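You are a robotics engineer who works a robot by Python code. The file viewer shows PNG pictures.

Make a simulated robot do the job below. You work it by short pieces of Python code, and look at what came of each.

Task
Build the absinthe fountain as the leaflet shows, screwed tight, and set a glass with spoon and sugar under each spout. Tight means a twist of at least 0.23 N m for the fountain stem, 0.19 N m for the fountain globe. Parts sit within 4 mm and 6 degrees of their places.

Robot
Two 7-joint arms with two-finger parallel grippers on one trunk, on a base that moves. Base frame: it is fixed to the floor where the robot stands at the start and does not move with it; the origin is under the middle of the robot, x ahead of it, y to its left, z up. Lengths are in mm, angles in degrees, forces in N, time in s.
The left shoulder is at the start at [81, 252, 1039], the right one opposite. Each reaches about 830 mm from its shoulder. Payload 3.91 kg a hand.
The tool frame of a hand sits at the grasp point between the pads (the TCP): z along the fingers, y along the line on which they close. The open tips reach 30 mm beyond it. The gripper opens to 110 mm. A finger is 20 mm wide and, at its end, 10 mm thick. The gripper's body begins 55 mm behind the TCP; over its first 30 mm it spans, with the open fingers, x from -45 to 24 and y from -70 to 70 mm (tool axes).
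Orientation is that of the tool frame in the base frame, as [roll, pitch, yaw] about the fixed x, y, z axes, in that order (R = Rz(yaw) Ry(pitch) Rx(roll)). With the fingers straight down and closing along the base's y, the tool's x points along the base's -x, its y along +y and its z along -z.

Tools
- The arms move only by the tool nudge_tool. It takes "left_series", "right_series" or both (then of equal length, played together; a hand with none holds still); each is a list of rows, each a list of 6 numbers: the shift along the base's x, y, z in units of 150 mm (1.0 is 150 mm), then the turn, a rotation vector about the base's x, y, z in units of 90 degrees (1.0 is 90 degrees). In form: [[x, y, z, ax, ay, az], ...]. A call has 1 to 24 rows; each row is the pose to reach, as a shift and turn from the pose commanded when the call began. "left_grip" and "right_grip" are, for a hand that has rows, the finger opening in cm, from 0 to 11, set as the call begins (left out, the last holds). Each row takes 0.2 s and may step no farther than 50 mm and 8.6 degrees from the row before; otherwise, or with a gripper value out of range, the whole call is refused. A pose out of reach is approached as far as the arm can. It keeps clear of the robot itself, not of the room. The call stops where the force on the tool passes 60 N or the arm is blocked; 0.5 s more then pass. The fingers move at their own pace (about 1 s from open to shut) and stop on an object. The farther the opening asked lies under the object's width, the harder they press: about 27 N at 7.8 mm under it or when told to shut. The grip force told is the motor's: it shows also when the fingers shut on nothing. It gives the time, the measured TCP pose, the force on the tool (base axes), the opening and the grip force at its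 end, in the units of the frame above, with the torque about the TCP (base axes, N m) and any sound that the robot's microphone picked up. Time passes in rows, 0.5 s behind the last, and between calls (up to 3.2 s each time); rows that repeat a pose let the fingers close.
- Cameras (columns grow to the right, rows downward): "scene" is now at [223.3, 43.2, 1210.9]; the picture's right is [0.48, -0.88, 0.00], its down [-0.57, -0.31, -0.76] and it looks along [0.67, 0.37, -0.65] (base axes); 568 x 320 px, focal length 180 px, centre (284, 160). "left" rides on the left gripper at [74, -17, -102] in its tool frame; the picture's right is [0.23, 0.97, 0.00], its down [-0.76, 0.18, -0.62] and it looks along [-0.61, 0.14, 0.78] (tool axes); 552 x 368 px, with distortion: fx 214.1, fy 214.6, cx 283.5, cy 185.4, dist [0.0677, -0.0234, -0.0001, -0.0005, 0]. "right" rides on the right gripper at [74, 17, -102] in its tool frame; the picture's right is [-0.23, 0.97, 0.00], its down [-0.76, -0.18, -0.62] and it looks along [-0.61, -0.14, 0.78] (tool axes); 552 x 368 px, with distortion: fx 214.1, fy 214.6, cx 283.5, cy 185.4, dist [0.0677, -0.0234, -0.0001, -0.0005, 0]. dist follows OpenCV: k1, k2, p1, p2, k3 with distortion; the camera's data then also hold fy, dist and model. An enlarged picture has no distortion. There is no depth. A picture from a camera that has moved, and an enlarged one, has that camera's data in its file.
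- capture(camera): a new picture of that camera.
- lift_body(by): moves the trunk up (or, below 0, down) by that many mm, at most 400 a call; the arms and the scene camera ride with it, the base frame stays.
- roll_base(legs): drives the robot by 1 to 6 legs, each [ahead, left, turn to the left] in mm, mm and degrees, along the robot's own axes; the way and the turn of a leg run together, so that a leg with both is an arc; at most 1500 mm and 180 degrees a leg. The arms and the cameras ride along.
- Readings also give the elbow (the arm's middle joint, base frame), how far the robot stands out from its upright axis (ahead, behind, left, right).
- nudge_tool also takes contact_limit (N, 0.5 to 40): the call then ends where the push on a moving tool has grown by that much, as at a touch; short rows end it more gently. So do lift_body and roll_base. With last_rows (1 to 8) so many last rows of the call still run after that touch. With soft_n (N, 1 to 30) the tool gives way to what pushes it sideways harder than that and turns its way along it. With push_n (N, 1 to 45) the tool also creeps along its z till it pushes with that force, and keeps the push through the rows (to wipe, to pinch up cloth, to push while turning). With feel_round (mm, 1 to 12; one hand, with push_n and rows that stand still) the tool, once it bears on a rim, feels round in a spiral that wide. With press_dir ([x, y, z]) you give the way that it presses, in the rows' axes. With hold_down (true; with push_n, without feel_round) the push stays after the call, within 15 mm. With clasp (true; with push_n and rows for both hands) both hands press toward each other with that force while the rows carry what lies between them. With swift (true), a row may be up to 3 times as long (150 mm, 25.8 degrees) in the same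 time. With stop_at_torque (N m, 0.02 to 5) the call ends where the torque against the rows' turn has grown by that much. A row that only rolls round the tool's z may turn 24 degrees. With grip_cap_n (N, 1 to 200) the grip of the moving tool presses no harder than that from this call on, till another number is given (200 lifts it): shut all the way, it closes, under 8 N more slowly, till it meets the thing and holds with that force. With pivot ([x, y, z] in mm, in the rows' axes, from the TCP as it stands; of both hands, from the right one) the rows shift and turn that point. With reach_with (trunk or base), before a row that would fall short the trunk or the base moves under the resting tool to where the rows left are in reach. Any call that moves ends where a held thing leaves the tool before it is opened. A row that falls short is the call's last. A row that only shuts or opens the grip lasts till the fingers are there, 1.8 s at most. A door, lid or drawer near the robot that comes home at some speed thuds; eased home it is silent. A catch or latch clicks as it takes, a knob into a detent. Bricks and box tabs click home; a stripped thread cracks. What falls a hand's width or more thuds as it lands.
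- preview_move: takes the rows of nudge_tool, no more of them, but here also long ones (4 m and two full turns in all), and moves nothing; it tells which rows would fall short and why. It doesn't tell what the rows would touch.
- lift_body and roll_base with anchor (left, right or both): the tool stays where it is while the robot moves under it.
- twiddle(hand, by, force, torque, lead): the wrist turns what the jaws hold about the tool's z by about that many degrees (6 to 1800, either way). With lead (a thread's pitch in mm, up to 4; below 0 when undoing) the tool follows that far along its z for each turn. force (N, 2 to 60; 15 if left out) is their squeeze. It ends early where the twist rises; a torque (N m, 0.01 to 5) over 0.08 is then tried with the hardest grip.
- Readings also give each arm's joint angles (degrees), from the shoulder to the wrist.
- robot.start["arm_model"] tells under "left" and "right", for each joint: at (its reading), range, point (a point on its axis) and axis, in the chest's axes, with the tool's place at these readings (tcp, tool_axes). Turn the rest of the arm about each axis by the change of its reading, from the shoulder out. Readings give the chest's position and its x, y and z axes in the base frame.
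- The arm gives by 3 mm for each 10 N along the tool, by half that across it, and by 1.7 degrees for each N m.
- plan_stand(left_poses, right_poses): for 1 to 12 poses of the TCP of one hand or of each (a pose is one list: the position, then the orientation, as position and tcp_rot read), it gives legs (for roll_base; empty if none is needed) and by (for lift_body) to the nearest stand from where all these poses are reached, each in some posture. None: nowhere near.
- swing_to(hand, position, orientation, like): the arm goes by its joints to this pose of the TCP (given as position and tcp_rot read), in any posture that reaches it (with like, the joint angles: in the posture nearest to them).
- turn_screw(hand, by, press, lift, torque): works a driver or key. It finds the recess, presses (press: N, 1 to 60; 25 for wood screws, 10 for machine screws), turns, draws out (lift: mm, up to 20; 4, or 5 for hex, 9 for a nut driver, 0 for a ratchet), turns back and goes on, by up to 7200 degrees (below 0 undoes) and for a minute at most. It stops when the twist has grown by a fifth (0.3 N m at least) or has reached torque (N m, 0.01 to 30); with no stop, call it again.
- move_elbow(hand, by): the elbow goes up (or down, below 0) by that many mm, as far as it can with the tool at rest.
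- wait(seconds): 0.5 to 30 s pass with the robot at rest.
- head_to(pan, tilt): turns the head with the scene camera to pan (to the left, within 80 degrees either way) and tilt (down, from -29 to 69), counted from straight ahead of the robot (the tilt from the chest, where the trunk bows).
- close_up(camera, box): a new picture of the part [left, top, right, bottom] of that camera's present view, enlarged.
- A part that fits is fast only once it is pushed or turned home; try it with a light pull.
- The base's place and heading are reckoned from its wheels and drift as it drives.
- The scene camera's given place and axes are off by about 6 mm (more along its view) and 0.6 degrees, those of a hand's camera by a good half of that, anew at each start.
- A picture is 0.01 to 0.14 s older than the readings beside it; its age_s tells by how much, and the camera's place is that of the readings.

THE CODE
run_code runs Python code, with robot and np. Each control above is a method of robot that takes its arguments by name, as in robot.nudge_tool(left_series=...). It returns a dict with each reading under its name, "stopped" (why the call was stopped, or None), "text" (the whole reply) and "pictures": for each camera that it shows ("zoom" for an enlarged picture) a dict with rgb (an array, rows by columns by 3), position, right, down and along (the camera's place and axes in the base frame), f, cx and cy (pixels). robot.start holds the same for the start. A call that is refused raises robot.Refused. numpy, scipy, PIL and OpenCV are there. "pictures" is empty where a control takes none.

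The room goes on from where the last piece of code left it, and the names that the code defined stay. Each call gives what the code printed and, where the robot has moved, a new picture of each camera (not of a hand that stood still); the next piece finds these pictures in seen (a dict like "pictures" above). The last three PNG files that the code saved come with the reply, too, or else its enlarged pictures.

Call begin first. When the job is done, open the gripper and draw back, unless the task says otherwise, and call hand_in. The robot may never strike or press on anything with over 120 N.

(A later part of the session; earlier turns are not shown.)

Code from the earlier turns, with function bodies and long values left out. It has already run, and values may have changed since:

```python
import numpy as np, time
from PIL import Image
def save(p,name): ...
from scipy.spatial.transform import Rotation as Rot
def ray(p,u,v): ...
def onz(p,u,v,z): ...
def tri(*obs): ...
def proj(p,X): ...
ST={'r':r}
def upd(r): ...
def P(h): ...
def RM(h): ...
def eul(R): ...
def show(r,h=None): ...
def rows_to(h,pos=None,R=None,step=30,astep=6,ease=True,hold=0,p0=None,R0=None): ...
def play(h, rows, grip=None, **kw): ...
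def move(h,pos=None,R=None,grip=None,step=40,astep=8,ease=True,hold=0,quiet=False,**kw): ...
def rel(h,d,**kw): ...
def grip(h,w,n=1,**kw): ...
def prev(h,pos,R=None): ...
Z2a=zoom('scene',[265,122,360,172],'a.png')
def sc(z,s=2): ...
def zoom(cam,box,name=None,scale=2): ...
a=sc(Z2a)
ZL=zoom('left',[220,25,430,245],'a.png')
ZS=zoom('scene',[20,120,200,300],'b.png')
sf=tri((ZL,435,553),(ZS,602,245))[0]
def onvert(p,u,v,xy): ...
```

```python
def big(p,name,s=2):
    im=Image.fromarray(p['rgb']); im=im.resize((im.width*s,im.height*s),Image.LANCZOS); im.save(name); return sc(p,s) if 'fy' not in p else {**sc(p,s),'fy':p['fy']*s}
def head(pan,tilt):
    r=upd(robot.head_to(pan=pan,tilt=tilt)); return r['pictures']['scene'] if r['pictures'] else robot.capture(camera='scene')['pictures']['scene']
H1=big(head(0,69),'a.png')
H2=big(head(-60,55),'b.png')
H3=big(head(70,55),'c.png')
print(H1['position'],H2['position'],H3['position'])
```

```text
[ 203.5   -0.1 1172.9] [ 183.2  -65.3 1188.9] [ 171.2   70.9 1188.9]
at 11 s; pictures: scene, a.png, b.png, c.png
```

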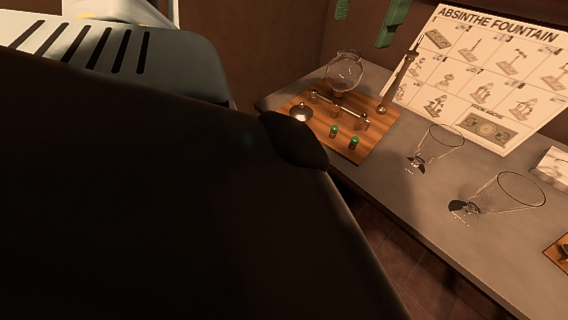

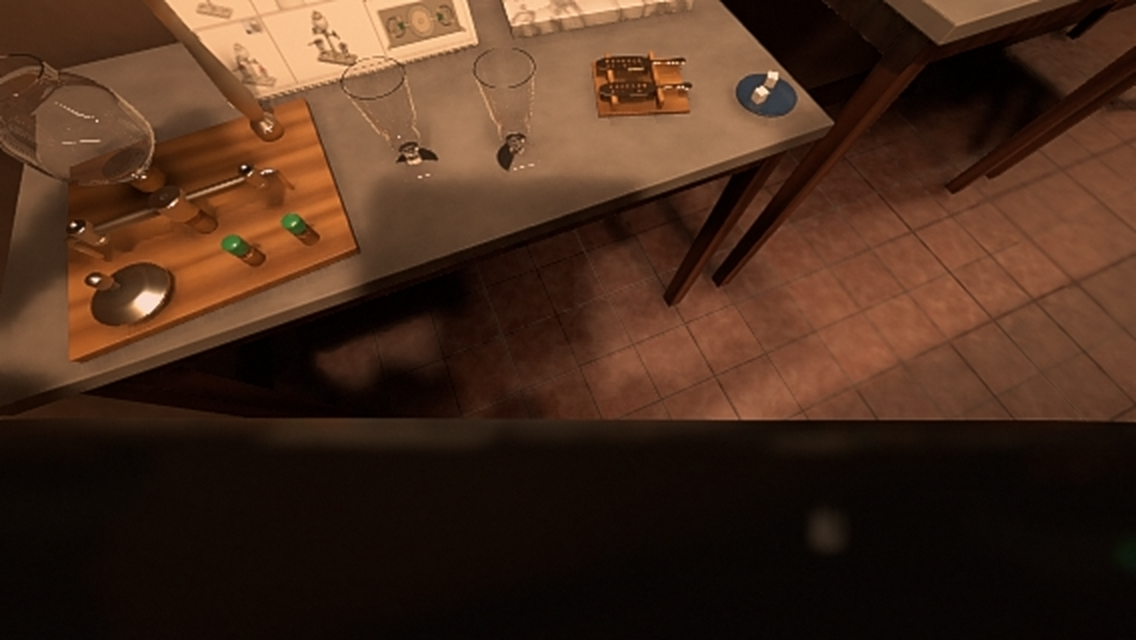

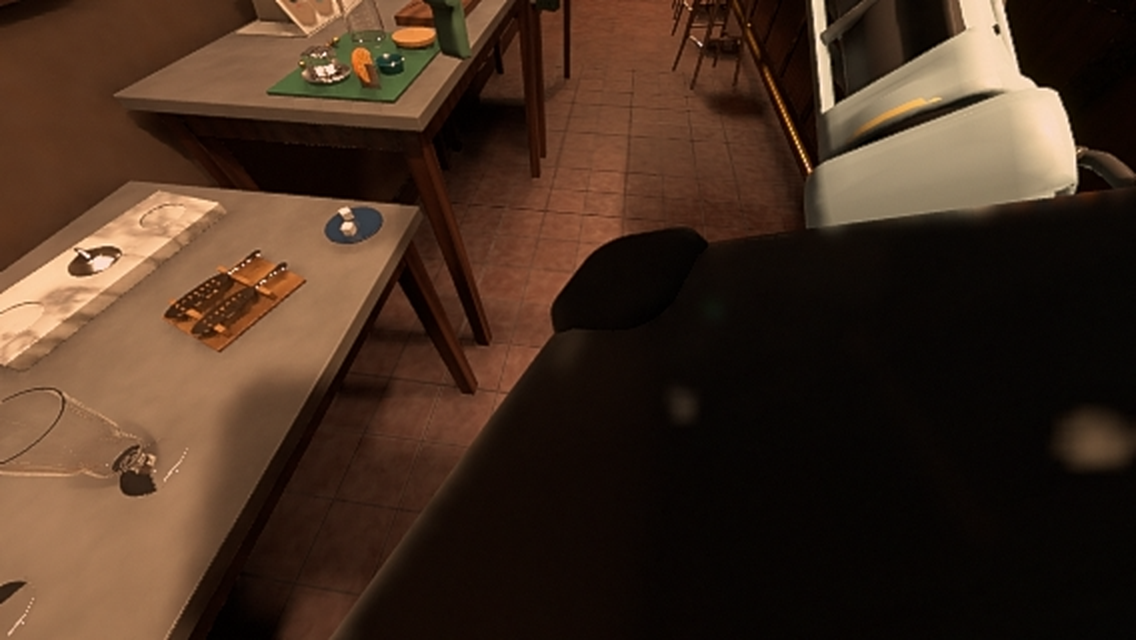

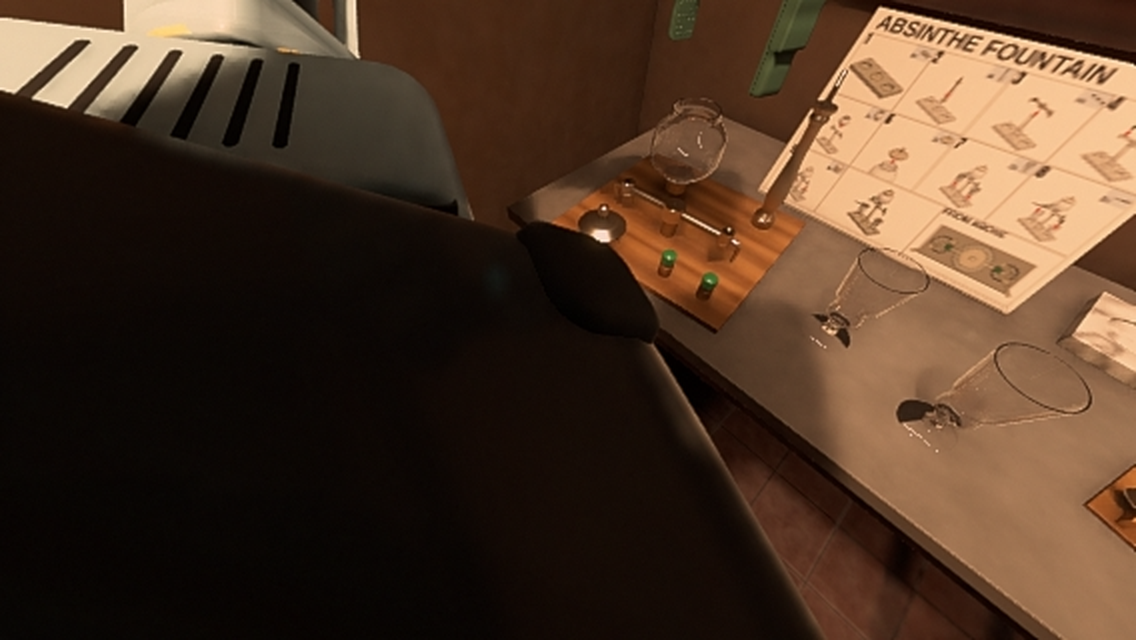

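```python
from scipy.optimize import least_squares
AM=robot.start['arm_model']
def rodr(a,t):
    K=np.array([[0,-a[2],a[1]],[a[2],0,-a[0]],[-a[1],a[0],0]]); return np.eye(3)+np.sin(t)*K+(1-np.cos(t))*K@K
def chest(r=None):
    r=r or ST['r']; return np.array(r['chest position'],float),np.array(r['chest axes'],float).T
def fk(h,q,ch=None,pts=False):
    m=AM[h]; cp,cR=ch or chest()
    R=np.eye(3);t=np.zeros(3);J=[];Ax=[]
    for i in range(7):
        a=np.array(m['axis'][i]);a=a/np.linalg.norm(a);p=np.array(m['point'][i])
        J.append(cp+cR@(R@p+t));Ax.append(cR@R@a)
        Ri=rodr(a,np.radians(q[i]-m['at'][i])); t=t+R@(p-Ri@p); R=R@Ri
    pos=cp+cR@(R@np.array(m['tcp'])+t); Rt=cR@R@np.array(m['tool_axes']).T
    return (pos,Rt,np.array(J),np.array(Ax)) if pts else (pos,Rt)
for h in ('left','right'):
    p,R,J,Ax=fk(h,ST['r'][h+'_joint angles'],pts=True); print(p,P(h),eul(Rot.from_matrix(R)),J[3],ST['r'][h+'_elbow'])
def ik(h,pos,R,q0,ch=None,it=80,center=True):
    lo,hi=np.array(AM[h]['range']).T; q=np.clip(np.array(q0,float),lo,hi); Rm=R.as_matrix(); mid=(lo+hi)/2; half=(hi-lo)/2
    for k in range(it):
        p,Rt,J,Ax=fk(h,q,ch,True)
        e=np.r_[(pos-p),200*Rot.from_matrix(Rm@Rt.T).as_rotvec()]
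        Jm=np.vstack([np.cross(Ax,p-J).T,200*Ax.T])
        Jp=Jm.T@np.linalg.inv(Jm@Jm.T+100*np.eye(6))
        dq=Jp@e
        if center and k<it-12:
            x=(q-mid)/half; g=-x**5*0.4
            dq+=(np.eye(7)-np.linalg.pinv(Jm)@Jm)@g
        s=np.abs(dq).max(); dq*=min(1,0.3/max(s,1e-9))
        q=np.clip(q+np.degrees(dq),lo,hi)
    p,Rt=fk(h,q,ch)
    err=np.linalg.norm(np.r_[(pos-p),200*Rot.from_matrix(Rm@Rt.T).as_rotvec()])
    return q,err,np.minimum(q-lo,hi-q).min()
def iks(h,pos,R,ch=None,n=12,seed=0):
    rng=np.random.default_rng(seed); lo,hi=np.array(AM[h]['range']).T; out=[]
    for i in range(n):
        q,e,m=ik(h,np.array(pos,float),R,lo+(hi-lo)*rng.uniform(.15,.85,7),ch)
        if e<2 and not any(np.abs(q-o[0]).max()<12 for o in out): out.append((q,m,fk(h,q,ch,True)[2][3]))
    return sorted(out,key=lambda o:-o[1])
def down(yaw): return Rot.from_euler('xyz',[180,0,yaw],degrees=True)
for h,pos in (('right',[400,-330,1050]),('left',[420,360,1090])):
  for yaw in (0,180):
    print(h,yaw)
    for o in iks(h,pos,down(yaw)): print(*o)
```

```text
[ 412.3  365.7 1092. ] [ 411.2  365.2 1093.3] [-180.   -0. -180.] [ 150.5  519.4 1226.3] [147.1, 520.0, 1229.5]
[ 405.  -353.8 1112.5] [ 402.9 -352.8 1112.5] [-180.   -0. -180.] [ 204.9 -538.2 1157.3] [202.9, -539.1, 1158.6]
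right 0
[ 21.9 126.3  31.6 117.2 -51.3  87.   40.2] 20.703793839283378 [ 149.8 -510.5 1237.4]
[   9.9  118.6   48.6  117.2  123.1  -95.7 -133.6] 19.32723537308142 [ 172.2 -533.  1193.3]
[146.3  66.7 -78.3 117.2 -65.4 113.9  56.8] 1.1137047382273835 [ 226.  -545.6 1104.2]
[ 144.2   66.5  -75.8  117.2  114.2 -114.7 -122.8] 0.2628873820229103 [ 228.4 -545.2 1100.3]
right 180
[ 16.5 122.   39.6 117.2 125.7 -91.4  43.5] 23.55807360865481 [ 160.8 -523.6 1214.8]
[ 145.4   66.7  -77.2  117.2  114.4 -114.3   56.9] 0.7499267190224828 [ 226.9 -545.5 1102.6]
[ 145.1   66.6  -76.8  117.2  -65.6  114.4 -123. ] 0.6215852894517724 [ 227.4 -545.4 1101.9]
left 0
[ 23.3 129.1  29.7 106.9 -48.9  91.8  31.6] 17.947631912276904 [ 147.3  501.5 1250.4]
[  11.3  120.6   48.4  106.9  124.1 -101.1 -141.2] 13.92448751371765 [ 172.   527.5 1204.4]
left 180
[ 18.3 124.6  38.  106.9 127.6 -96.3  35.3] 18.702817289472023 [ 158.7  515.9 1228.1]
at 11 s; pictures: none, as the robot has not moved
```

```python
def swing(h,pos,R,like=None):
    a=dict(hand=h,position=[float(x) for x in pos],orientation=[float(x) for x in eul(R)])
    if like is not None: a['like']=[float(x) for x in like]
    r=upd(robot.swing_to(**a)); show(r,h); print(r[h+'_joint angles'],r[h+'_elbow']); return r
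try:
    swing('right',[380,-330,1070],down(180),[16.5,122,39.6,117.2,125.7,-91.4,43.5])
except robot.Refused as e: print(e)
```

```text
right t 17.4 pos [379.5, -330.4, 1070.3] rot [179.9, 0.0, 180.0] F [-0.8, -0.5, -0.6] T [0.0, -0.05, -0.02] w 110.1 ff 0.1
[21.7, 121.7, 38.4, 118.4, 128.6, -93.8, 43.8] [145.2, -522.3, 1221.3]
at 17 s; pictures: scene, right
```

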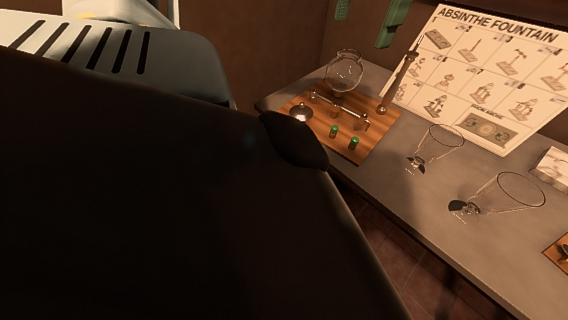

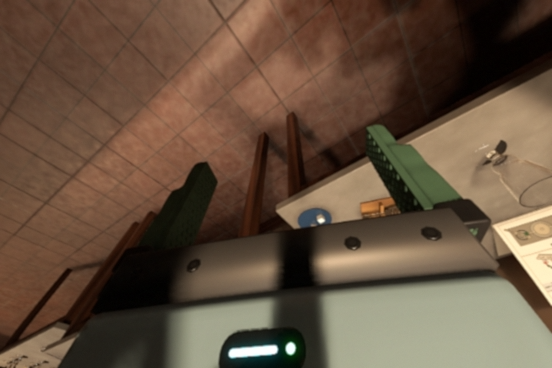

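```python
def tool(zdir,xhint):
    z=np.array(zdir,float);z/=np.linalg.norm(z);x=np.array(xhint,float);x-=z*(x@z);x/=np.linalg.norm(x)
    return Rot.from_matrix(np.c_[x,np.cross(z,x),z])
move('right',[380,-400,1040],down(270))
move('right',[300,-520,1000],tool([-0.2,0.45,-1],[0.3,-1,0]))
B1=big(robot.capture(camera='right')['pictures']['right'],'a.png')
print(ST['r']['right_joint angles'])
```

```text
right t 21.0 pos [380.4, -398.8, 1041.1] rot [-180.0, 0.2, -89.9] F [0.3, -0.6, 0.0] T [0.0, 0.0, -0.01] w 110.1 ff 0.0
  STOP: None {"right joints allow a turn about the tool's z of": [250.0, -120.0]}
right t 24.1 pos [300.5, -520.5, 997.1] rot [176.4, 25.8, -74.9] F [-0.9, 0.7, -0.3] T [0.01, 0.01, -0.01] w 110.1 ff 0.0
  STOP: None {"right joints allow a turn about the tool's z of": [310.0, -70.0]}
[66.7, 116.9, -33.0, 102.7, 136.0, -99.2, -106.9]
at 24 s; pictures: scene, right, a.png
```

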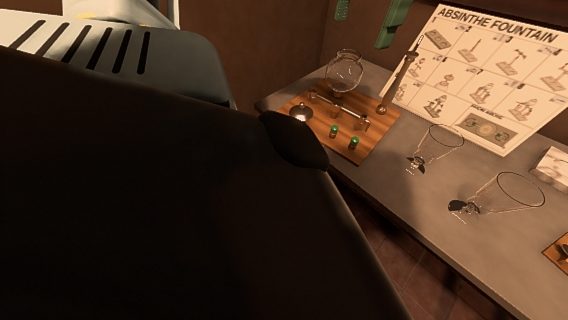

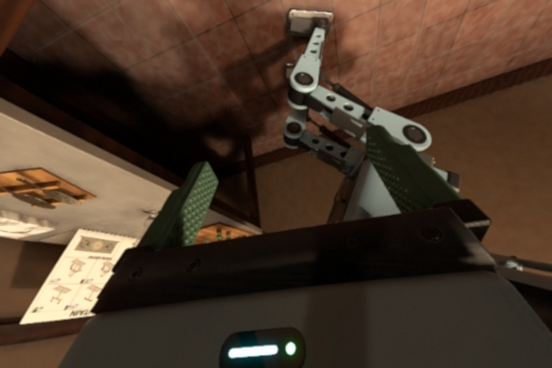

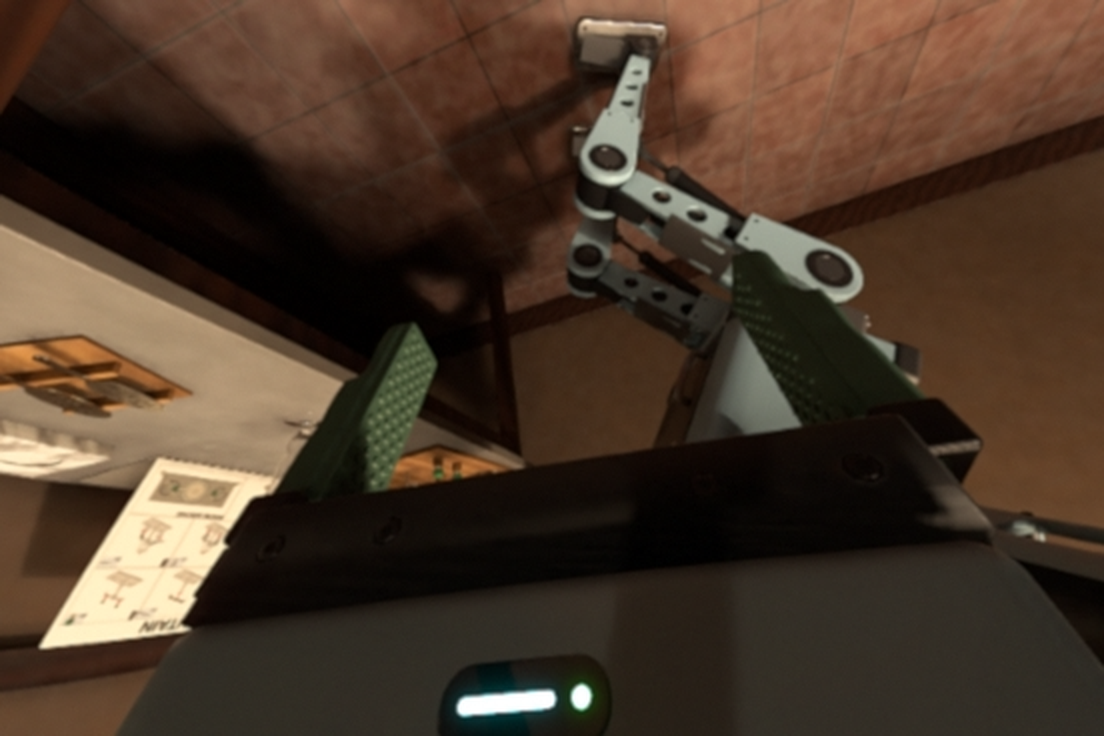

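```python
move('right',[250,-480,900],tool([-0.3,1,-0.55],[0,-0.3,-1]))
B2=big(robot.capture(camera='right')['pictures']['right'],'a.png')
print(ST['r']['right_joint angles'])
```

```text
right t 26.0 pos [249.6, -480.7, 901.3] rot [170.6, 61.6, -83.8] F [-0.2, 0.7, -0.6] T [0.01, 0.0, -0.02] w 110.1 ff 0.0
  STOP: None {"right joints allow a turn about the tool's z of": [300.0, -60.0]}
[70.7, 111.9, -64.4, 102.2, 156.9, -97.2, -121.1]
at 26 s; pictures: scene, right, a.png
```

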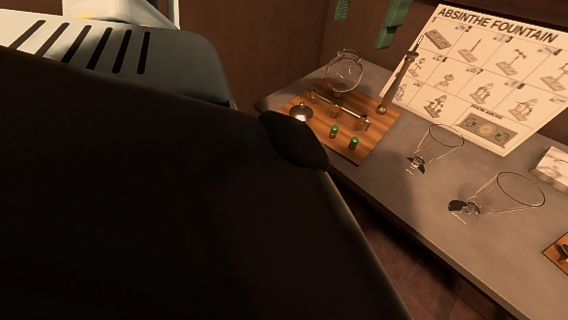

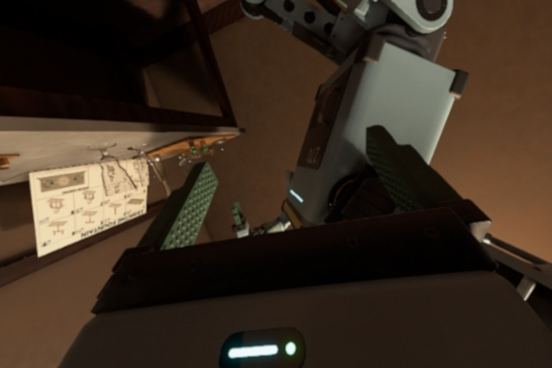

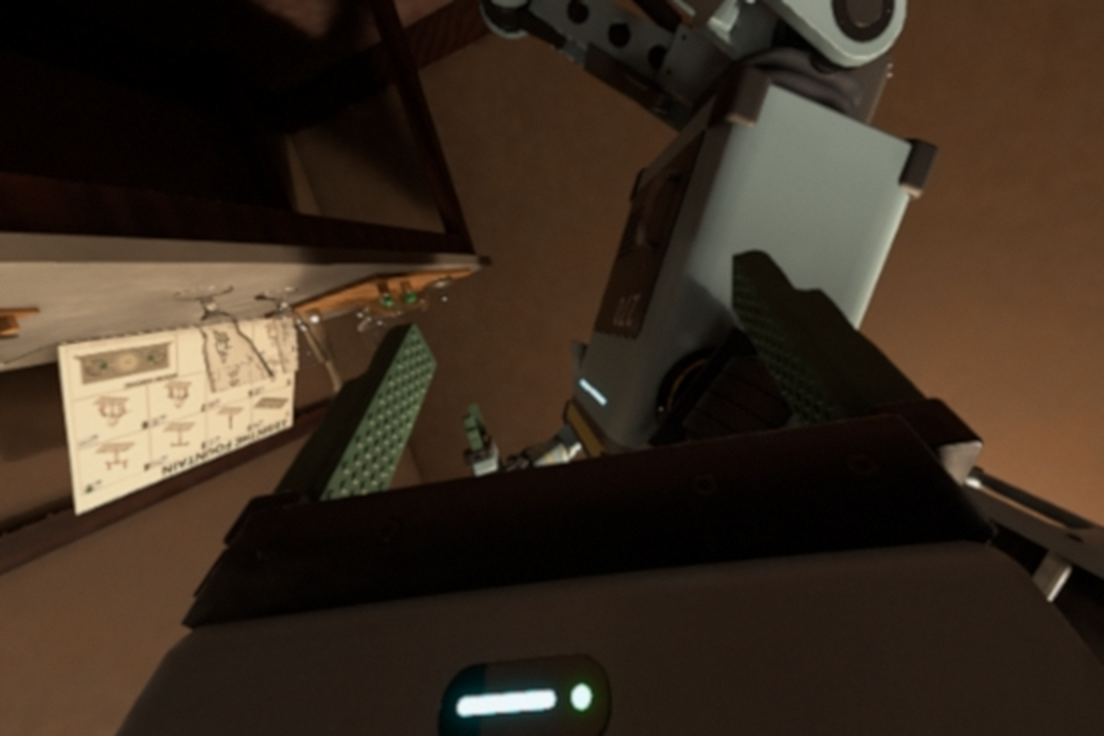

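```python
def ony(p,u,v,y):
    o,d=ray(p,u,v); return o+d*(y-o[1])/d[1]
for n,(u,v),y in [('fb',(728,122),-150),('fb2',(745,70),-150),('ft',(630,447),-150),('fbL',(636,175),150),('ftL',(575,345),150),('kneeL',(482,10),100),('back',(935,150),-150),('hip',(860,10),-170)]:
    print(n,ony(B2,u,v,y))
print('kneeR',ony(B1,580,165,-150),'toe',onz(B1,575,20,30),'heel',onz(B1,668,25,30),'leg',onz(H1,672,303,0))
move('right',[340,-420,1040],down(270))
move('right',[380,-330,1090],down(190))
r=upd(robot.lift_body(by=100)); print(r['text'])
```

```text
fb [ -14.5 -150.   760. ]
fb2 [ -42.3 -150.   717.2]
ft [ 174.  -150.  1063.2]
fbL [-18.9 150.  719.1]
ftL [162.2 150.  967.2]
kneeL [166.4 100.  464.4]
back [-239.8 -150.   845.3]
hip [-156.2 -170.   699.7]
kneeR [ 159.7 -150.   432.3] toe [ 104.5 -166.7   30. ] heel [ -95.8 -159.5   30. ] leg [ 728.3 -369.     0. ]
right t 28.8 pos [340.8, -420.2, 1038.7] rot [179.8, 0.1, -89.8] F [-1.0, -1.0, -0.5] T [0.02, 0.0, -0.02] w 110.1 ff 0.1
  STOP: None {"right joints allow a turn about the tool's z of": [250.0, -120.0]}
right t 32.4 pos [379.0, -328.8, 1092.8] rot [-179.8, 0.0, -170.5] F [-0.4, -0.5, -0.4] T [0.02, 0.02, 0.04] w 110.1 ff 0.2
  STOP: None {"right joints allow a turn about the tool's z of": [160.0, -210.0]}
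t: 34.2
left_position: [411.9, 365.4, 1191.0]
left_tcp_rot: [180.0, -0.2, 180.0]
left_wrist_force: [0.9, -0.2, -0.2]
left_ft_torque: [-0.04, -0.03, 0.0]
left_grip_width: 110.0
left_finger_force: 0.0
left_joint angles: [15.0, 129.3, 31.0, 103.9, 130.9, -93.3, 30.3]
left_elbow: [135.6, 499.1, 1346.8]
right_position: [379.7, -328.7, 1190.3]
right_tcp_rot: [-179.9, 0.0, -170.4]
right_wrist_force: [0.5, -0.3, -0.4]
right_ft_torque: [0.01, -0.01, -0.02]
right_grip_width: 110.1
right_finger_force: 0.1
right_joint angles: [20.1, 131.4, 29.7, 112.0, 135.0, -90.0, 26.1]
right_elbow: [117.2, -491.8, 1360.7]
trunk travel left (down, up): [-400.0, 114.0]
robot x, y, heading: [1.9, 1.1, -0.0]
stands out: [463.0, 292.0, 580.0, 573.0]
chest position: [46.0, -1.9, 1142.3]
chest axes: [[0.8903, 0.0, -0.4554], [0.0, 1.0, 0.0], [0.4554, 0.0, 0.8903]]
head pan, tilt: [70.0, 55.0]
at 34 s; pictures: scene, right, left
```

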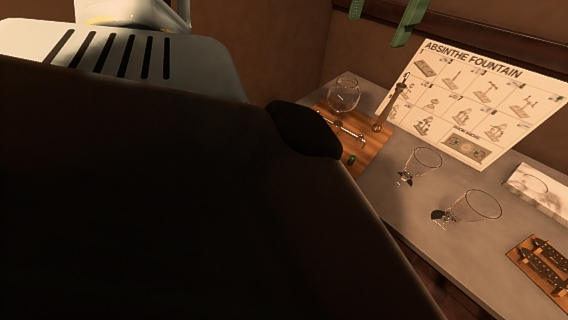

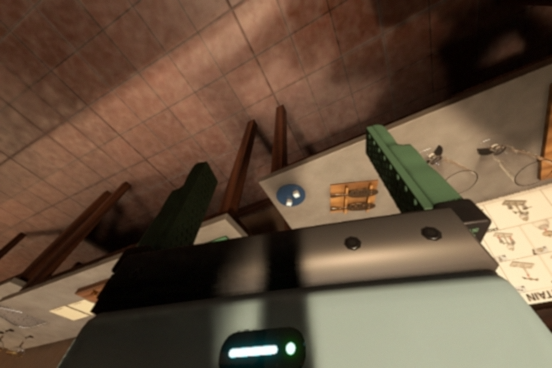

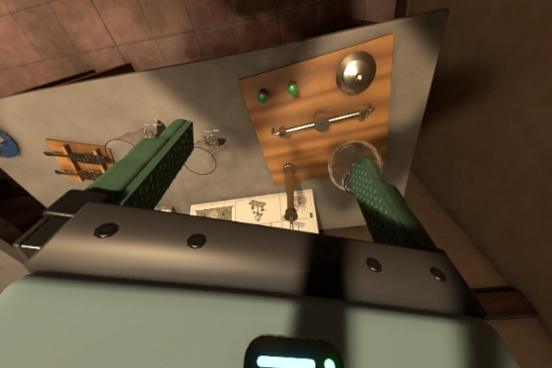

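```python
def Rz(a): return Rot.from_euler('z',a,degrees=True)
def chest_at(x,y,hd,lift):
    k=lift/100; cx=63.3-17.3*k; cz=1049.5+93*k; pit=33.6-6.5*k
    R=(Rz(hd)*Rot.from_euler('y',pit,degrees=True)).as_matrix()
    return np.array([x,y,0])+Rz(hd).apply([cx,0,cz]),R
q0=[18,124,38,107,127,-96,35]
T=[('stem',[660,442,955]),('stemup',[660,442,1130]),('stemP',[1030,-50,990]),('stemPup',[1030,-50,1100]),('hub',[500,479,815]),('key1',[482,339,795]),('key2',[450,399,795]),('kPL',[1006,39,1030]),('kPR',[1053,-139,1030]),('globe',[600,560,880]),('globeP',[1030,-50,1170]),('lid',[397,523,805]),('lidP',[1030,-50,1200])]
t0=time.time()
for st in [(440,-170,2),(460,-130,5),(470,-180,10)]:
  for lift in (0,100):
    ch=chest_at(*st,lift); out=[]
    for n,p in T:
        best=(-1,None)
        for yaw in (195,):
          for qq in (q0,[40,60,0,60,90,-60,0]):
            q,e,m=ik('left',np.array(p,float),down(yaw),qq,ch,it=50)
            if e<2 and m>best[0]: best=(m,q)
        out.append(f"{n}:{best[0]:.0f}"+(f"(e{best[1][3]:.0f})" if best[1] is not None else ''))
    print(st,lift,' '.join(out))
print(time.time()-t0)
```

```text
(440, -170, 2) 0 stem:1(e114) stemup:10(e95) stemP:16(e72) stemPup:6(e57) hub:19(e115) key1:1(e143) key2:14(e130) kPL:12(e80) kPR:11(e45) globe:11(e93) globeP:-1 lid:20(e101) lidP:-1
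(440, -170, 2) 100 stem:11(e115) stemup:-1 stemP:23(e72) stemPup:15(e65) hub:25(e110) key1:8(e136) key2:19(e125) kPL:20(e83) kPR:19(e49) globe:20(e91) globeP:9(e55) lid:26(e97) lidP:6(e48)
(460, -130, 5) 0 stem:1(e123) stemup:10(e103) stemP:16(e69) stemPup:7(e54) hub:19(e124) key1:-1 key2:6(e138) kPL:13(e80) kPR:11(e38) globe:11(e104) globeP:-1 lid:20(e110) lidP:-1
(460, -130, 5) 100 stem:11(e124) stemup:-1 stemP:23(e70) stemPup:16(e62) hub:25(e119) key1:1(e143) key2:12(e132) kPL:21(e83) kPR:13(e43) globe:20(e102) globeP:9(e52) lid:25(e106) lidP:6(e46)
(470, -180, 10) 0 stem:0(e112) stemup:12(e94) stemP:16(e70) stemPup:7(e54) hub:18(e114) key1:1(e143) key2:14(e130) kPL:13(e78) kPR:11(e43) globe:11(e92) globeP:-1 lid:20(e100) lidP:-1
(470, -180, 10) 100 stem:12(e114) stemup:-1 stemP:23(e70) stemPup:16(e63) hub:26(e109) key1:9(e135) key2:20(e124) kPL:21(e81) kPR:15(e47) globe:22(e89) globeP:9(e53) lid:26(e96) lidP:6(e46)
11.80281686782837
at 34 s; pictures: none, as the robot has not moved
```

```python
r=upd(robot.head_to(pan=10,tilt=42))
r=upd(robot.roll_base(legs=[[0,-195,0],[375,0,0],[0,0,3]],contact_limit=15)); print(r['text'])
```

```text
t: 48.5
left_position: [758.7, 201.5, 1192.5]
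left_tcp_rot: [-179.9, -0.1, -176.8]
left_wrist_force: [-0.2, 0.1, -0.2]
left_ft_torque: [0.0, 0.0, 0.0]
left_grip_width: 110.0
left_finger_force: 0.1
left_joint angles: [15.1, 129.3, 31.0, 103.9, 130.9, -93.3, 30.3]
left_elbow: [476.1, 322.1, 1347.2]
right_position: [765.0, -494.9, 1191.5]
right_tcp_rot: [-179.9, 0.0, -167.1]
right_wrist_force: [0.3, 0.4, 0.9]
right_ft_torque: [-0.03, 0.01, -0.02]
right_grip_width: 110.1
right_finger_force: 0.1
right_joint angles: [20.2, 131.5, 29.8, 112.0, 135.1, -90.1, 26.1]
right_elbow: [513.4, -670.1, 1359.4]
trunk travel left (down, up): [-397.0, 117.0]
robot x, y, heading: [368.1, -186.8, 3.1]
stands out: [462.0, 292.0, 581.0, 573.0]
chest position: [415.4, -182.6, 1142.9]
chest axes: [[0.8891, 0.0495, -0.4551], [-0.0556, 0.9985, -0.0001], [0.4544, 0.0254, 0.8904]]
head pan, tilt: [10.0, 42.0]
at 48 s; pictures: scene, right, left
```

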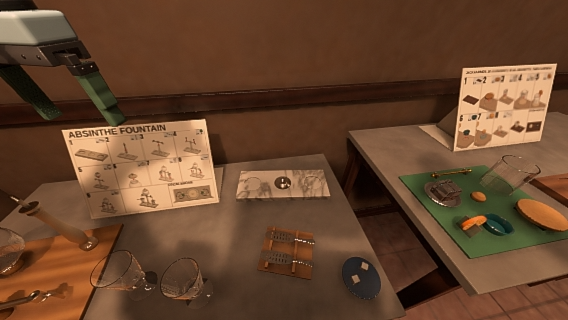

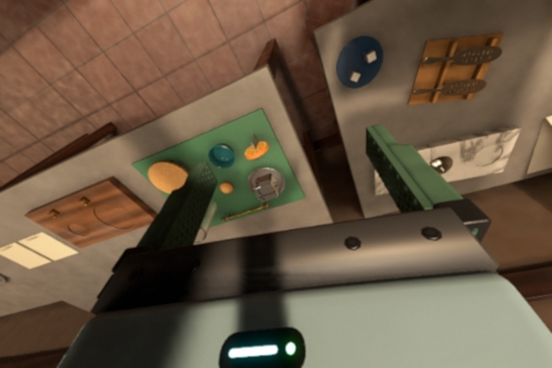

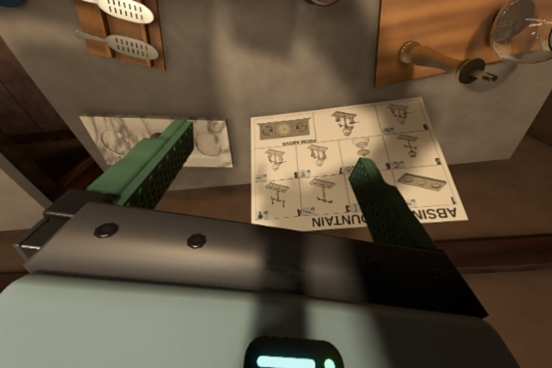

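```python
N=np.array([0.925,0.381,0]);L=np.array([-0.381,0.925,0]);Zu=np.array([0,0,1.])
move('right',[700,-580,1130],down(280))
move('right',[680,-600,980],tool(L*0.75-Zu*0.65-N*0.05,-L-Zu))
B3=big(robot.capture(camera='right')['pictures']['right'],'a.png')
print(ST['r']['right_joint angles'])
```

```text
right t 52.3 pos [699.0, -579.2, 1132.2] rot [179.9, 0.1, -80.1] F [0.0, -0.1, 1.4] T [0.0, 0.0, 0.01] w 110.1 ff 0.2
  STOP: None {"right joints allow a turn about the tool's z of": [260.0, -120.0]}
right t 54.7 pos [681.6, -599.2, 976.8] rot [177.0, 49.0, -68.1] F [-0.3, 0.4, -1.0] T [-0.02, 0.03, 0.01] w 110.1 ff 0.0
  STOP: None {"right joints allow a turn about the tool's z of": [270.0, -80.0]}
[-3.3, 72.2, 38.3, 109.0, 127.8, -108.6, -88.7]
at 55 s; pictures: scene, right, a.png
```

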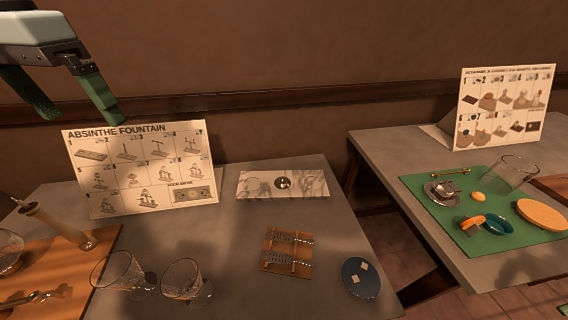

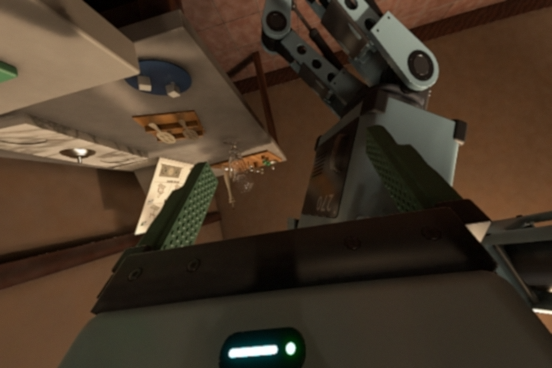

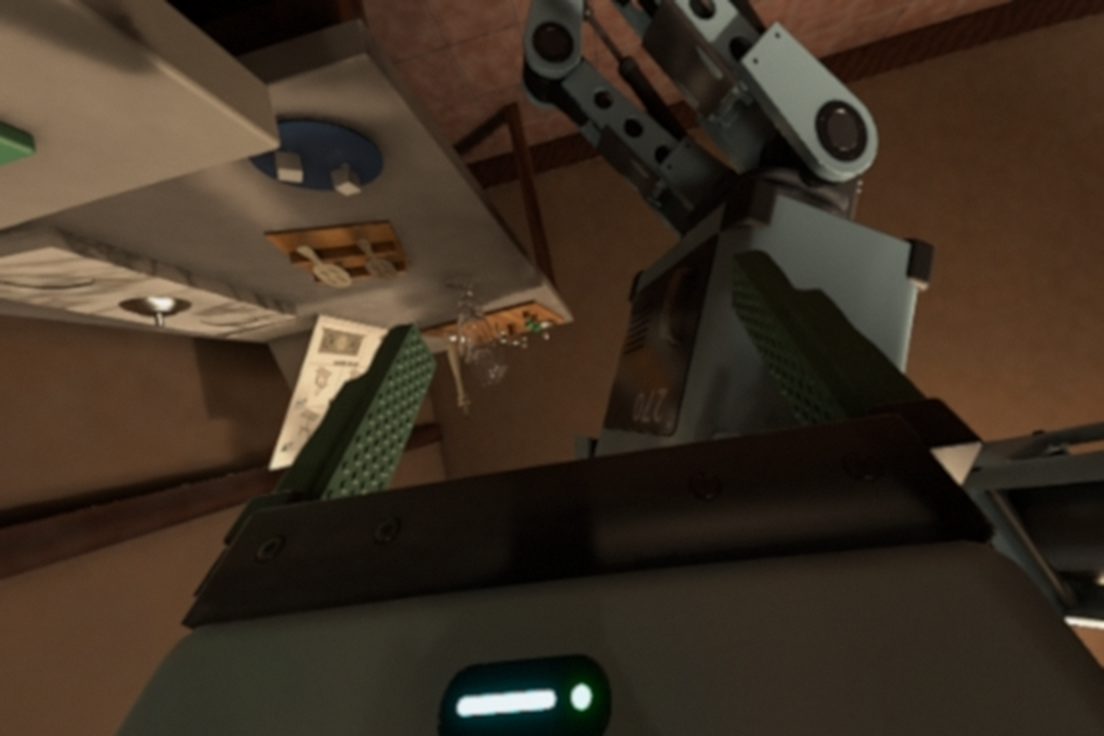

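```python
S3=seen['scene']
def nl(p): return np.array([p@N,p@L,p[2]])
for n,(u,v),y in [('fbL',(637,275),-187+150),('thighL',(660,215),-187+150),('thighL2',(585,135),-187+150),('kneeL',(525,75),-187+150),('ftL',(578,440),-187+150)]:
    print(n,nl(ony(B3,u,v,y)))
print('edge',nl(onz(B3,365,55,748)),nl(onz(B3,570,320,748)))
x,e=tri((B3,276,146),(S3,473,293));print('neigh',x,nl(x),e)
move('right',[680,-580,1150],down(280))
move('right',[700,-470,1190],down(195))
```

```text
fbL [ 313.9 -169.3  802.4]
thighL [ 248.3 -142.3  698.6]
thighL2 [ 352.7 -185.3  543.2]
kneeL [ 432.6 -218.2  435.3]
ftL [ 471.  -234.  1061.5]
edge [ 501.7 -679.7  748. ] [494.8 432.9 748. ]
neigh [ 755.3 -520.6  857.2] [ 500.3 -769.3  857.2] [7.98, 7.98]
right t 59.6 pos [679.3, -584.0, 1118.3] rot [178.8, 9.2, -77.2] F [0.1, 0.3, 1.1] T [0.01, 0.02, -0.03] w 110.1 ff 0.1
  STOP: None {'right hand out of reach, approached as far as the arm can': 'row 8 (row 8: joint 6 at its end (1 is at the shoulder); short by 16.0 mm and 5.0 degrees)', "right joints allow a turn about the tool's z of": [230.0, -110.0]}
right t 63.4 pos [699.3, -469.0, 1189.3] rot [179.7, 0.4, -165.4] F [0.3, -0.5, -0.3] T [0.01, 0.03, 0.02] w 110.1 ff 0.1
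  STOP: None {"right joints allow a turn about the tool's z of": [150.0, -230.0]}
at 63 s; pictures: scene, right
```

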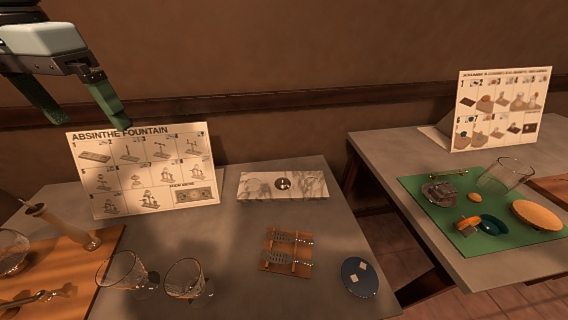

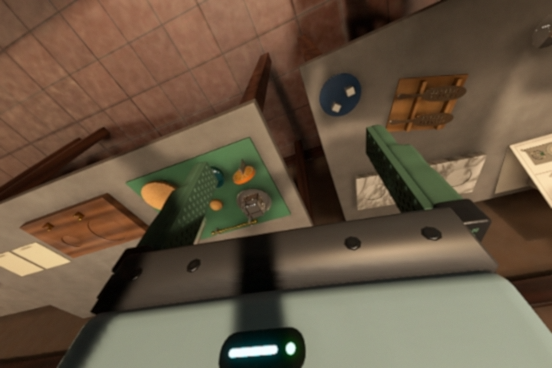

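```python
move('right',[640,-480,1190],down(195),quiet=True)
move('left',[700,210,1200],down(190),quiet=True)
r=upd(robot.roll_base(legs=[[98,10,0]],contact_limit=15)); print(r['text'])
```

```text
t: 67.9
left_position: [795.4, 225.8, 1200.4]
left_tcp_rot: [180.0, 0.1, -170.0]
left_wrist_force: [-0.1, -0.6, -0.1]
left_ft_torque: [0.0, 0.01, -0.02]
left_grip_width: 110.0
left_finger_force: 0.1
left_joint angles: [26.5, 122.5, 25.5, 113.6, 130.1, -97.0, 40.4]
left_elbow: [521.9, 357.9, 1336.6]
right_position: [737.8, -465.4, 1191.2]
right_tcp_rot: [-179.9, -0.2, -164.8]
right_wrist_force: [0.5, -0.2, 0.0]
right_ft_torque: [-0.03, -0.02, 0.01]
right_grip_width: 110.1
right_finger_force: 0.1
right_joint angles: [-9.8, 107.5, 85.8, 132.6, 136.4, -111.9, 57.0]
right_elbow: [632.3, -722.4, 1247.4]
trunk travel left (down, up): [-407.0, 107.0]
robot x, y, heading: [463.0, -170.2, 3.3]
stands out: [404.0, 288.0, 607.0, 626.0]
chest position: [508.7, -168.7, 1153.7]
chest axes: [[0.8964, 0.0498, -0.4404], [-0.0557, 0.9984, -0.0003], [0.4397, 0.0248, 0.8978]]
head pan, tilt: [10.0, 42.0]
at 68 s; pictures: scene, right, left
```

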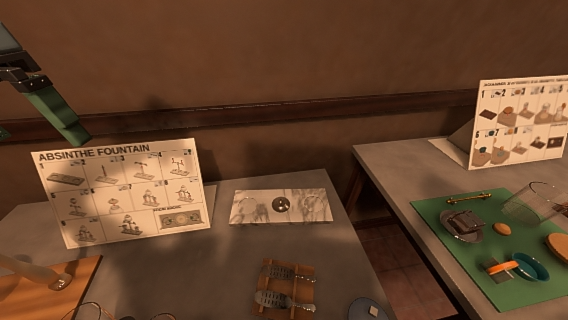

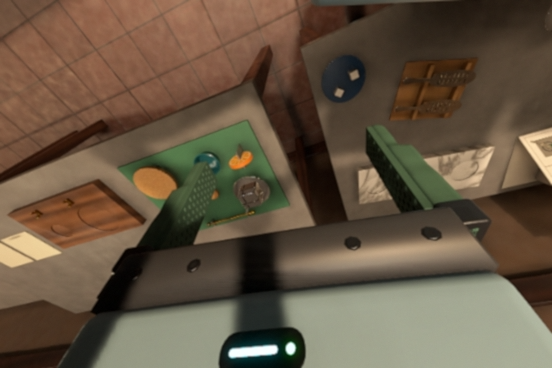

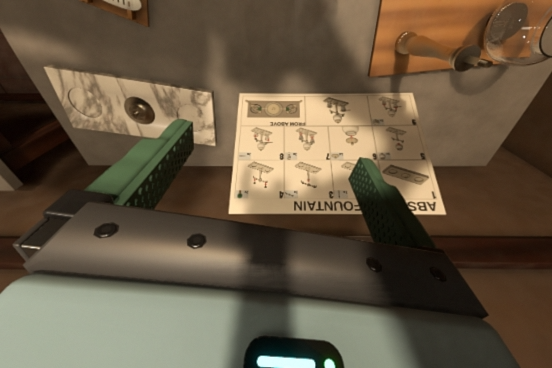

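```python
def zoom_at(cam,X,rad,name=None,scale=2,minw=None):
    p=robot.capture(camera=cam)['pictures'][cam]
    X=np.array(X,float); c=proj(p,X)[0]; H,W=p['rgb'].shape[:2]
    dist=(X-p['position'])@p['along']; ray_=np.linalg.norm(X-p['position'])
    hh=max(rad*p['f']/dist*(ray_/dist)**0.5,H/12); hw=hh*W/H
    hw=min(hw,W/2);hh=min(hh,H/2)
    u=np.clip(c[0],hw,W-hw);v=np.clip(c[1],hh,H-hh)
    z=zoom(cam,[round(u-hw),round(v-hh),round(u+hw),round(v+hh)],name,scale)
    z['cam']=cam
    if cam!='scene': z['tcp']=P(cam); z['R']=RM(cam)
    z['raw']={k:np.array(z[k],float) for k in ('position','right','down','along')}
    return z
PC=np.array([1035,-50,770.])
VL=[]
def view(h,pos,R,store,X=PC,rad=125):
    r=move(h,pos,R,quiet=True,hold=2)
    upd(robot.wait(seconds=0.5))
    z=zoom_at(h,X,rad,scale=1); store.append(z); print(P(h),eul(RM(h)),ST['r'][h+'_joint angles']); return z
def mosaic(zs,name,cols=3):
    ims=[z['rgb'] if isinstance(z,dict) else z for z in zs]; H=max(i.shape[0] for i in ims);W=max(i.shape[1] for i in ims)
    rows=(len(ims)+cols-1)//cols; M=np.zeros((rows*H,cols*W,3),np.uint8)
    for i,im in enumerate(ims): M[i//cols*H:i//cols*H+im.shape[0],i%cols*W:i%cols*W+im.shape[1]]=im
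    Image.fromarray(M).save(name)
move('left',[900,20,1150],down(195),quiet=True)
view('left',[960,-50,1080],down(195),VL)
view('left',[1000,-50,950],down(195),VL)
view('left',[1020,-70,980],down(255),VL)
view('left',[1020,-50,1000],down(300),VL)
view('left',[1000,-30,980],down(140),VL)
view('left',[1000,-20,1000],down(100),VL)
mosaic(VL,'a.png')
```

```text
[ 925.1   -8.3 1120.5] [-179.6    0.1 -164.8] [-40.3, 146.5, 87.8, 101.0, 111.6, -96.5, 80.5]
[ 929.1   -6.9 1113.6] [-179.6   -0.1 -164.3] [-42.2, 146.6, 88.4, 100.7, 110.1, -96.4, 80.8]
[ 932.3   -7.4 1112.4] [-179.6    0.  -162.7] [-44.3, 146.7, 91.1, 100.2, 108.6, -98.2, 82.5]
[ 934.5   -6.9 1108.4] [-179.3    0.2 -159.7] [-40.2, 146.7, 85.2, 100.0, 111.0, -94.0, 83.8]
[ 941.    -7.5 1098. ] [-179.3    0.1 -163.7] [-43.5, 146.7, 87.8, 99.5, 108.5, -95.3, 80.0]
[ 945.    -4.8 1093.6] [-179.1    0.  -169.5] [-44.2, 146.8, 89.9, 98.6, 107.6, -96.8, 74.0]
at 78 s; pictures: scene, left, a.png
```

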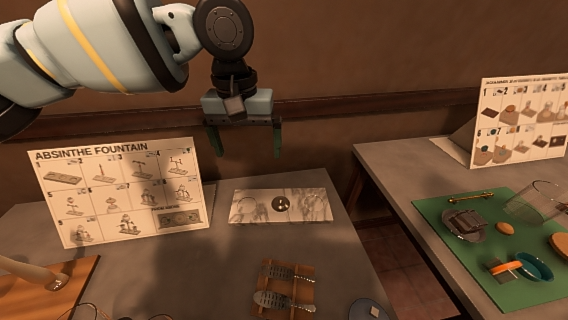

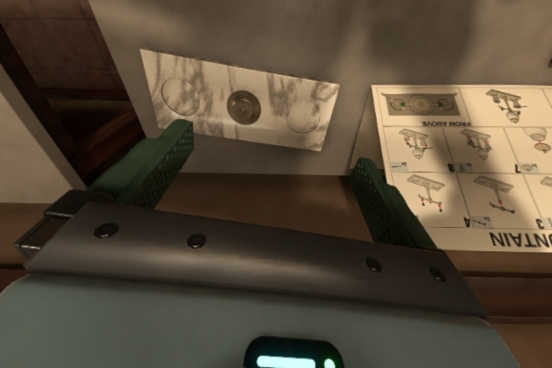

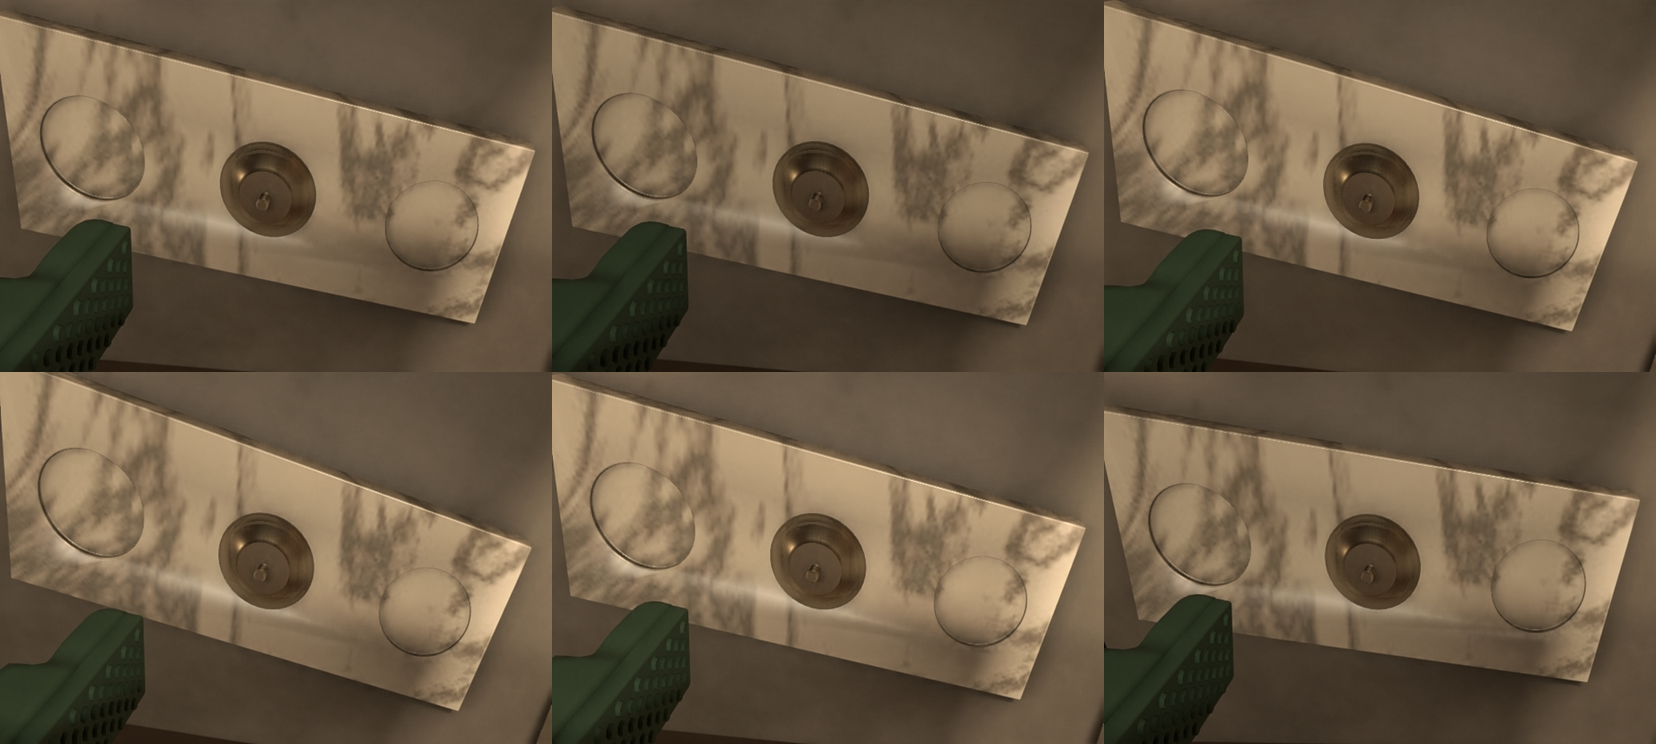

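```python
for n,p in [('over plate',[960,-50,1080]),('stemP',[1030,-50,990]),('globeP',[1030,-50,1170]),('mid',[850,200,1130]),('stem',[660,442,955]),('stemup',[660,442,1110]),('hub',[500,479,815]),('globe',[600,560,880])]:
    print(n)
    for o in iks('left',p,down(195),n=10): print('   ',*o)
```

```text
over plate
    [ 136.2   25.1  -93.7   93.   -72.2   93.7 -100.2] 21.29959452991295 [ 803.9  214.8 1241. ]
stemP
    [ 125.5   19.4  -96.4   78.1  -81.2   88.3 -110. ] 26.67350928114341 [ 829.3  184.6 1184.3]
    [122.4  19.6 -91.6  78.1  95.2 -91.4  70.3] 23.56837960920639 [ 830.7  185.6 1169.6]
    [ 112.4   18.5  -75.7   78.1   83.2 -101.7   70.2] 13.294267924750088 [ 833.4  180.6 1121.1]
globeP
    [ 143.1   13.6  -95.4   62.8  -67.4  102.4 -117.7] 12.582589043670907 [ 807.9  150.1 1282.6]
mid
    [ 139.6   67.8  -83.9  114.1  -70.   110.9 -117.8] 4.1050195710895565 [ 636.8  389.  1200.8]
    [ 139.5   67.8  -83.7  114.   110.  -111.    62.3] 4.048783367316844 [ 637.1  388.9 1200.5]
stem
    [ 126.7    9.5   94.   117.   -96.3  -80.5 -113.9] 27.00163278126861 [ 827.2  186.9 1192.3]
    [ 81.2 123.2 -71.2 117.  101.8 -71.2   6.9] 23.826311758926295 [ 374.3  371.5 1238.1]
    [ -40.3   59.2   79.4  117.    83.8 -103.5    8.4] 11.54193554461385 [ 365.9  378.  1076.6]
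    [ -43.3   59.5   80.9  117.   -95.3  101.8 -171.4] 0.5648591742589133 [ 363.9  378.6 1084.9]
stemup
    [ 139.5    7.3   75.   109.6 -115.2  -92.9 -108.7] 22.05127631605643 [ 807.4  172.3 1271.5]
    [ 77.  128.4 -45.6 109.5 115.8 -92.1   2.8] 18.614762404341207 [ 366.   351.1 1275.7]
hub
    [ 106.3   35.5  113.2  110.1  -75.8  -77.2 -137.1] 33.809646846969684 [ 749.7  314.  1080.4]
    [-38.3  33.   67.8 110.1  67.8 -90.  -21.1] 25.005170693774446 [ 268.1  275.6 1016.3]
    [  3.2 124.9 -79.3 110.1  49.8  19.3  59.9] 22.099514918966335 [ 568.8  378.  1288.5]
    [  -5.   125.9  -76.4  110.1 -119.3  -23.7 -128.3] 21.077047474399876 [ 593.9  376.2 1280.5]
    [  67.8  126.2 -104.3  110.1  108.3  -30.8  -18.9] 20.7563440077856 [ 378.5  363.2 1264.1]
    [ -32.8   31.1   68.8  110.1 -115.6   94.9  156.7] 15.257932528320367 [275.5 267.5 991.7]
globe
    [ 116.1   33.1  101.4   92.1  -89.   -79.  -113.5] 36.03555785719551 [ 764.3  305.5 1129.3]
    [ 84.5 118.2 -89.6  92.  105.5 -61.8 -18.2] 28.79328174706903 [ 386.1  385.5 1208.2]
    [-35.   56.   70.4  92.   74.7 -94.8 -18.1] 20.212666608978836 [ 358.9  368.1 1052.2]
    [ -0.8 130.5 -67.1  92.1  16.7  34.8 102.8] 16.493436894791017 [ 599.   360.9 1305.9]
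    [ -32.3   55.4   69.9   92.1 -106.9   96.4  161.4] 10.618441337369518 [ 360.8  366.5 1044.1]
    [ -25.2  137.5  -68.6   92.  -126.5  -46.3 -101.9] 9.51893578057502 [ 684.6  340.1 1269.4]
at 78 s; pictures: none, as the robot has not moved
```

```python
class Short(Exception): pass
def move(h,pos=None,R=None,grip=None,step=40,astep=8,ease=True,hold=0,quiet=False,check=True,**kw):
    r=play(h,rows_to(h,pos,R,step,astep,ease,hold),grip,**kw)
    short=[k for k in r if 'out of reach' in k]
    if not quiet or r['stopped'] or short: show(r,h)
    if check and (short or (r['stopped'] and not kw)): raise Short(str(r['stopped'])+str([r[k] for k in short]))
    return r
def show(r,h=None):
    hs=[h] if h else ['left','right']
    for h in hs:
        print(h,'t',r.get('t'),'pos',r.get(h+'_position'),'rot',r.get(h+'_tcp_rot'),'F',r.get(h+'_wrist_force'),'T',r.get(h+'_ft_torque'),'w',r.get(h+'_grip_width'),'ff',r.get(h+'_finger_force'),'q',[round(x) for x in r.get(h+'_joint angles',[])])
    known=('stopped','text','t','pictures','trunk travel left (down, up)','robot x, y, heading','stands out','chest position','chest axes','head pan, tilt')
    std=('position','tcp_rot','wrist_force','ft_torque','grip_width','finger_force','joint angles','elbow')
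    ex={k:v for k,v in r.items() if k not in known and not any(k==hh+'_'+s for hh in('left','right') for s in std) and 'joints allow' not in k}
    if r.get('stopped') or ex: print('  STOP:',r.get('stopped'),ex)
move('left',[860,60,1130],down(195))
r=upd(robot.lift_body(by=75)); show(r); print(r['chest position'],r['chest axes'],r['trunk travel left (down, up)'])
for o in iks('left',[900,20,1200],down(195),n=10): print('   ',*o)
swing('left',[900,20,1200],down(195),[125,30,-85,95,100,-100,65])
```

```text
left t 79.5 pos [859.5, 59.2, 1129.7] rot [-179.8, 0.1, -165.1] F [0.2, 0.2, -0.1] T [0.02, 0.01, 0.0] w 110.0 ff 0.0 q [-34, 132, 89, 116, 116, -100, 81]
left t 81.0 pos [861.7, 60.7, 1201.6] rot [-179.9, 0.0, -165.0] F [0.6, -0.2, 0.5] T [-0.01, -0.02, -0.01] w 110.0 ff 0.0 q [-17, 144, 47, 111, 131, -76, 63]
right t 81.0 pos [739.7, -465.3, 1265.5] rot [-179.9, -0.4, -164.7] F [0.0, -0.5, 0.1] T [-0.03, 0.0, -0.01] w 110.1 ff 0.0 q [16, 119, 37, 129, 136, -96, 40]
[477.8, -170.9, 1229.4] [[0.9608, 0.0536, -0.2721], [-0.0557, 0.9984, 0.0], [0.2717, 0.0152, 0.9623]] [-478.0, 37.0]
    [ 132.2   37.1  -95.9  101.2  -67.5   95.9 -104. ] 19.112498715766634 [ 728.   272.8 1347. ]
Traceback (most recent call last):
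  File "code23", line 19, in <module>
    swing('left',[900,20,1200],down(195),[125,30,-85,95,100,-100,65])
    ~~~~~^^^^^^^^^^^^^^^^^^^^^^^^^^^^^^^^^^^^^^^^^^^^^^^^^^^^^^^^^^^^
  File "code12", line 4, in swing
    r=upd(robot.swing_to(**a)); show(r,h); print(r[h+'_joint angles'],r[h+'_elbow']); return r
          ~~~~~~~~~~~~~~^^^^^
Refused: it found no way there; nothing moved
at 81 s; pictures: scene, right, left
```

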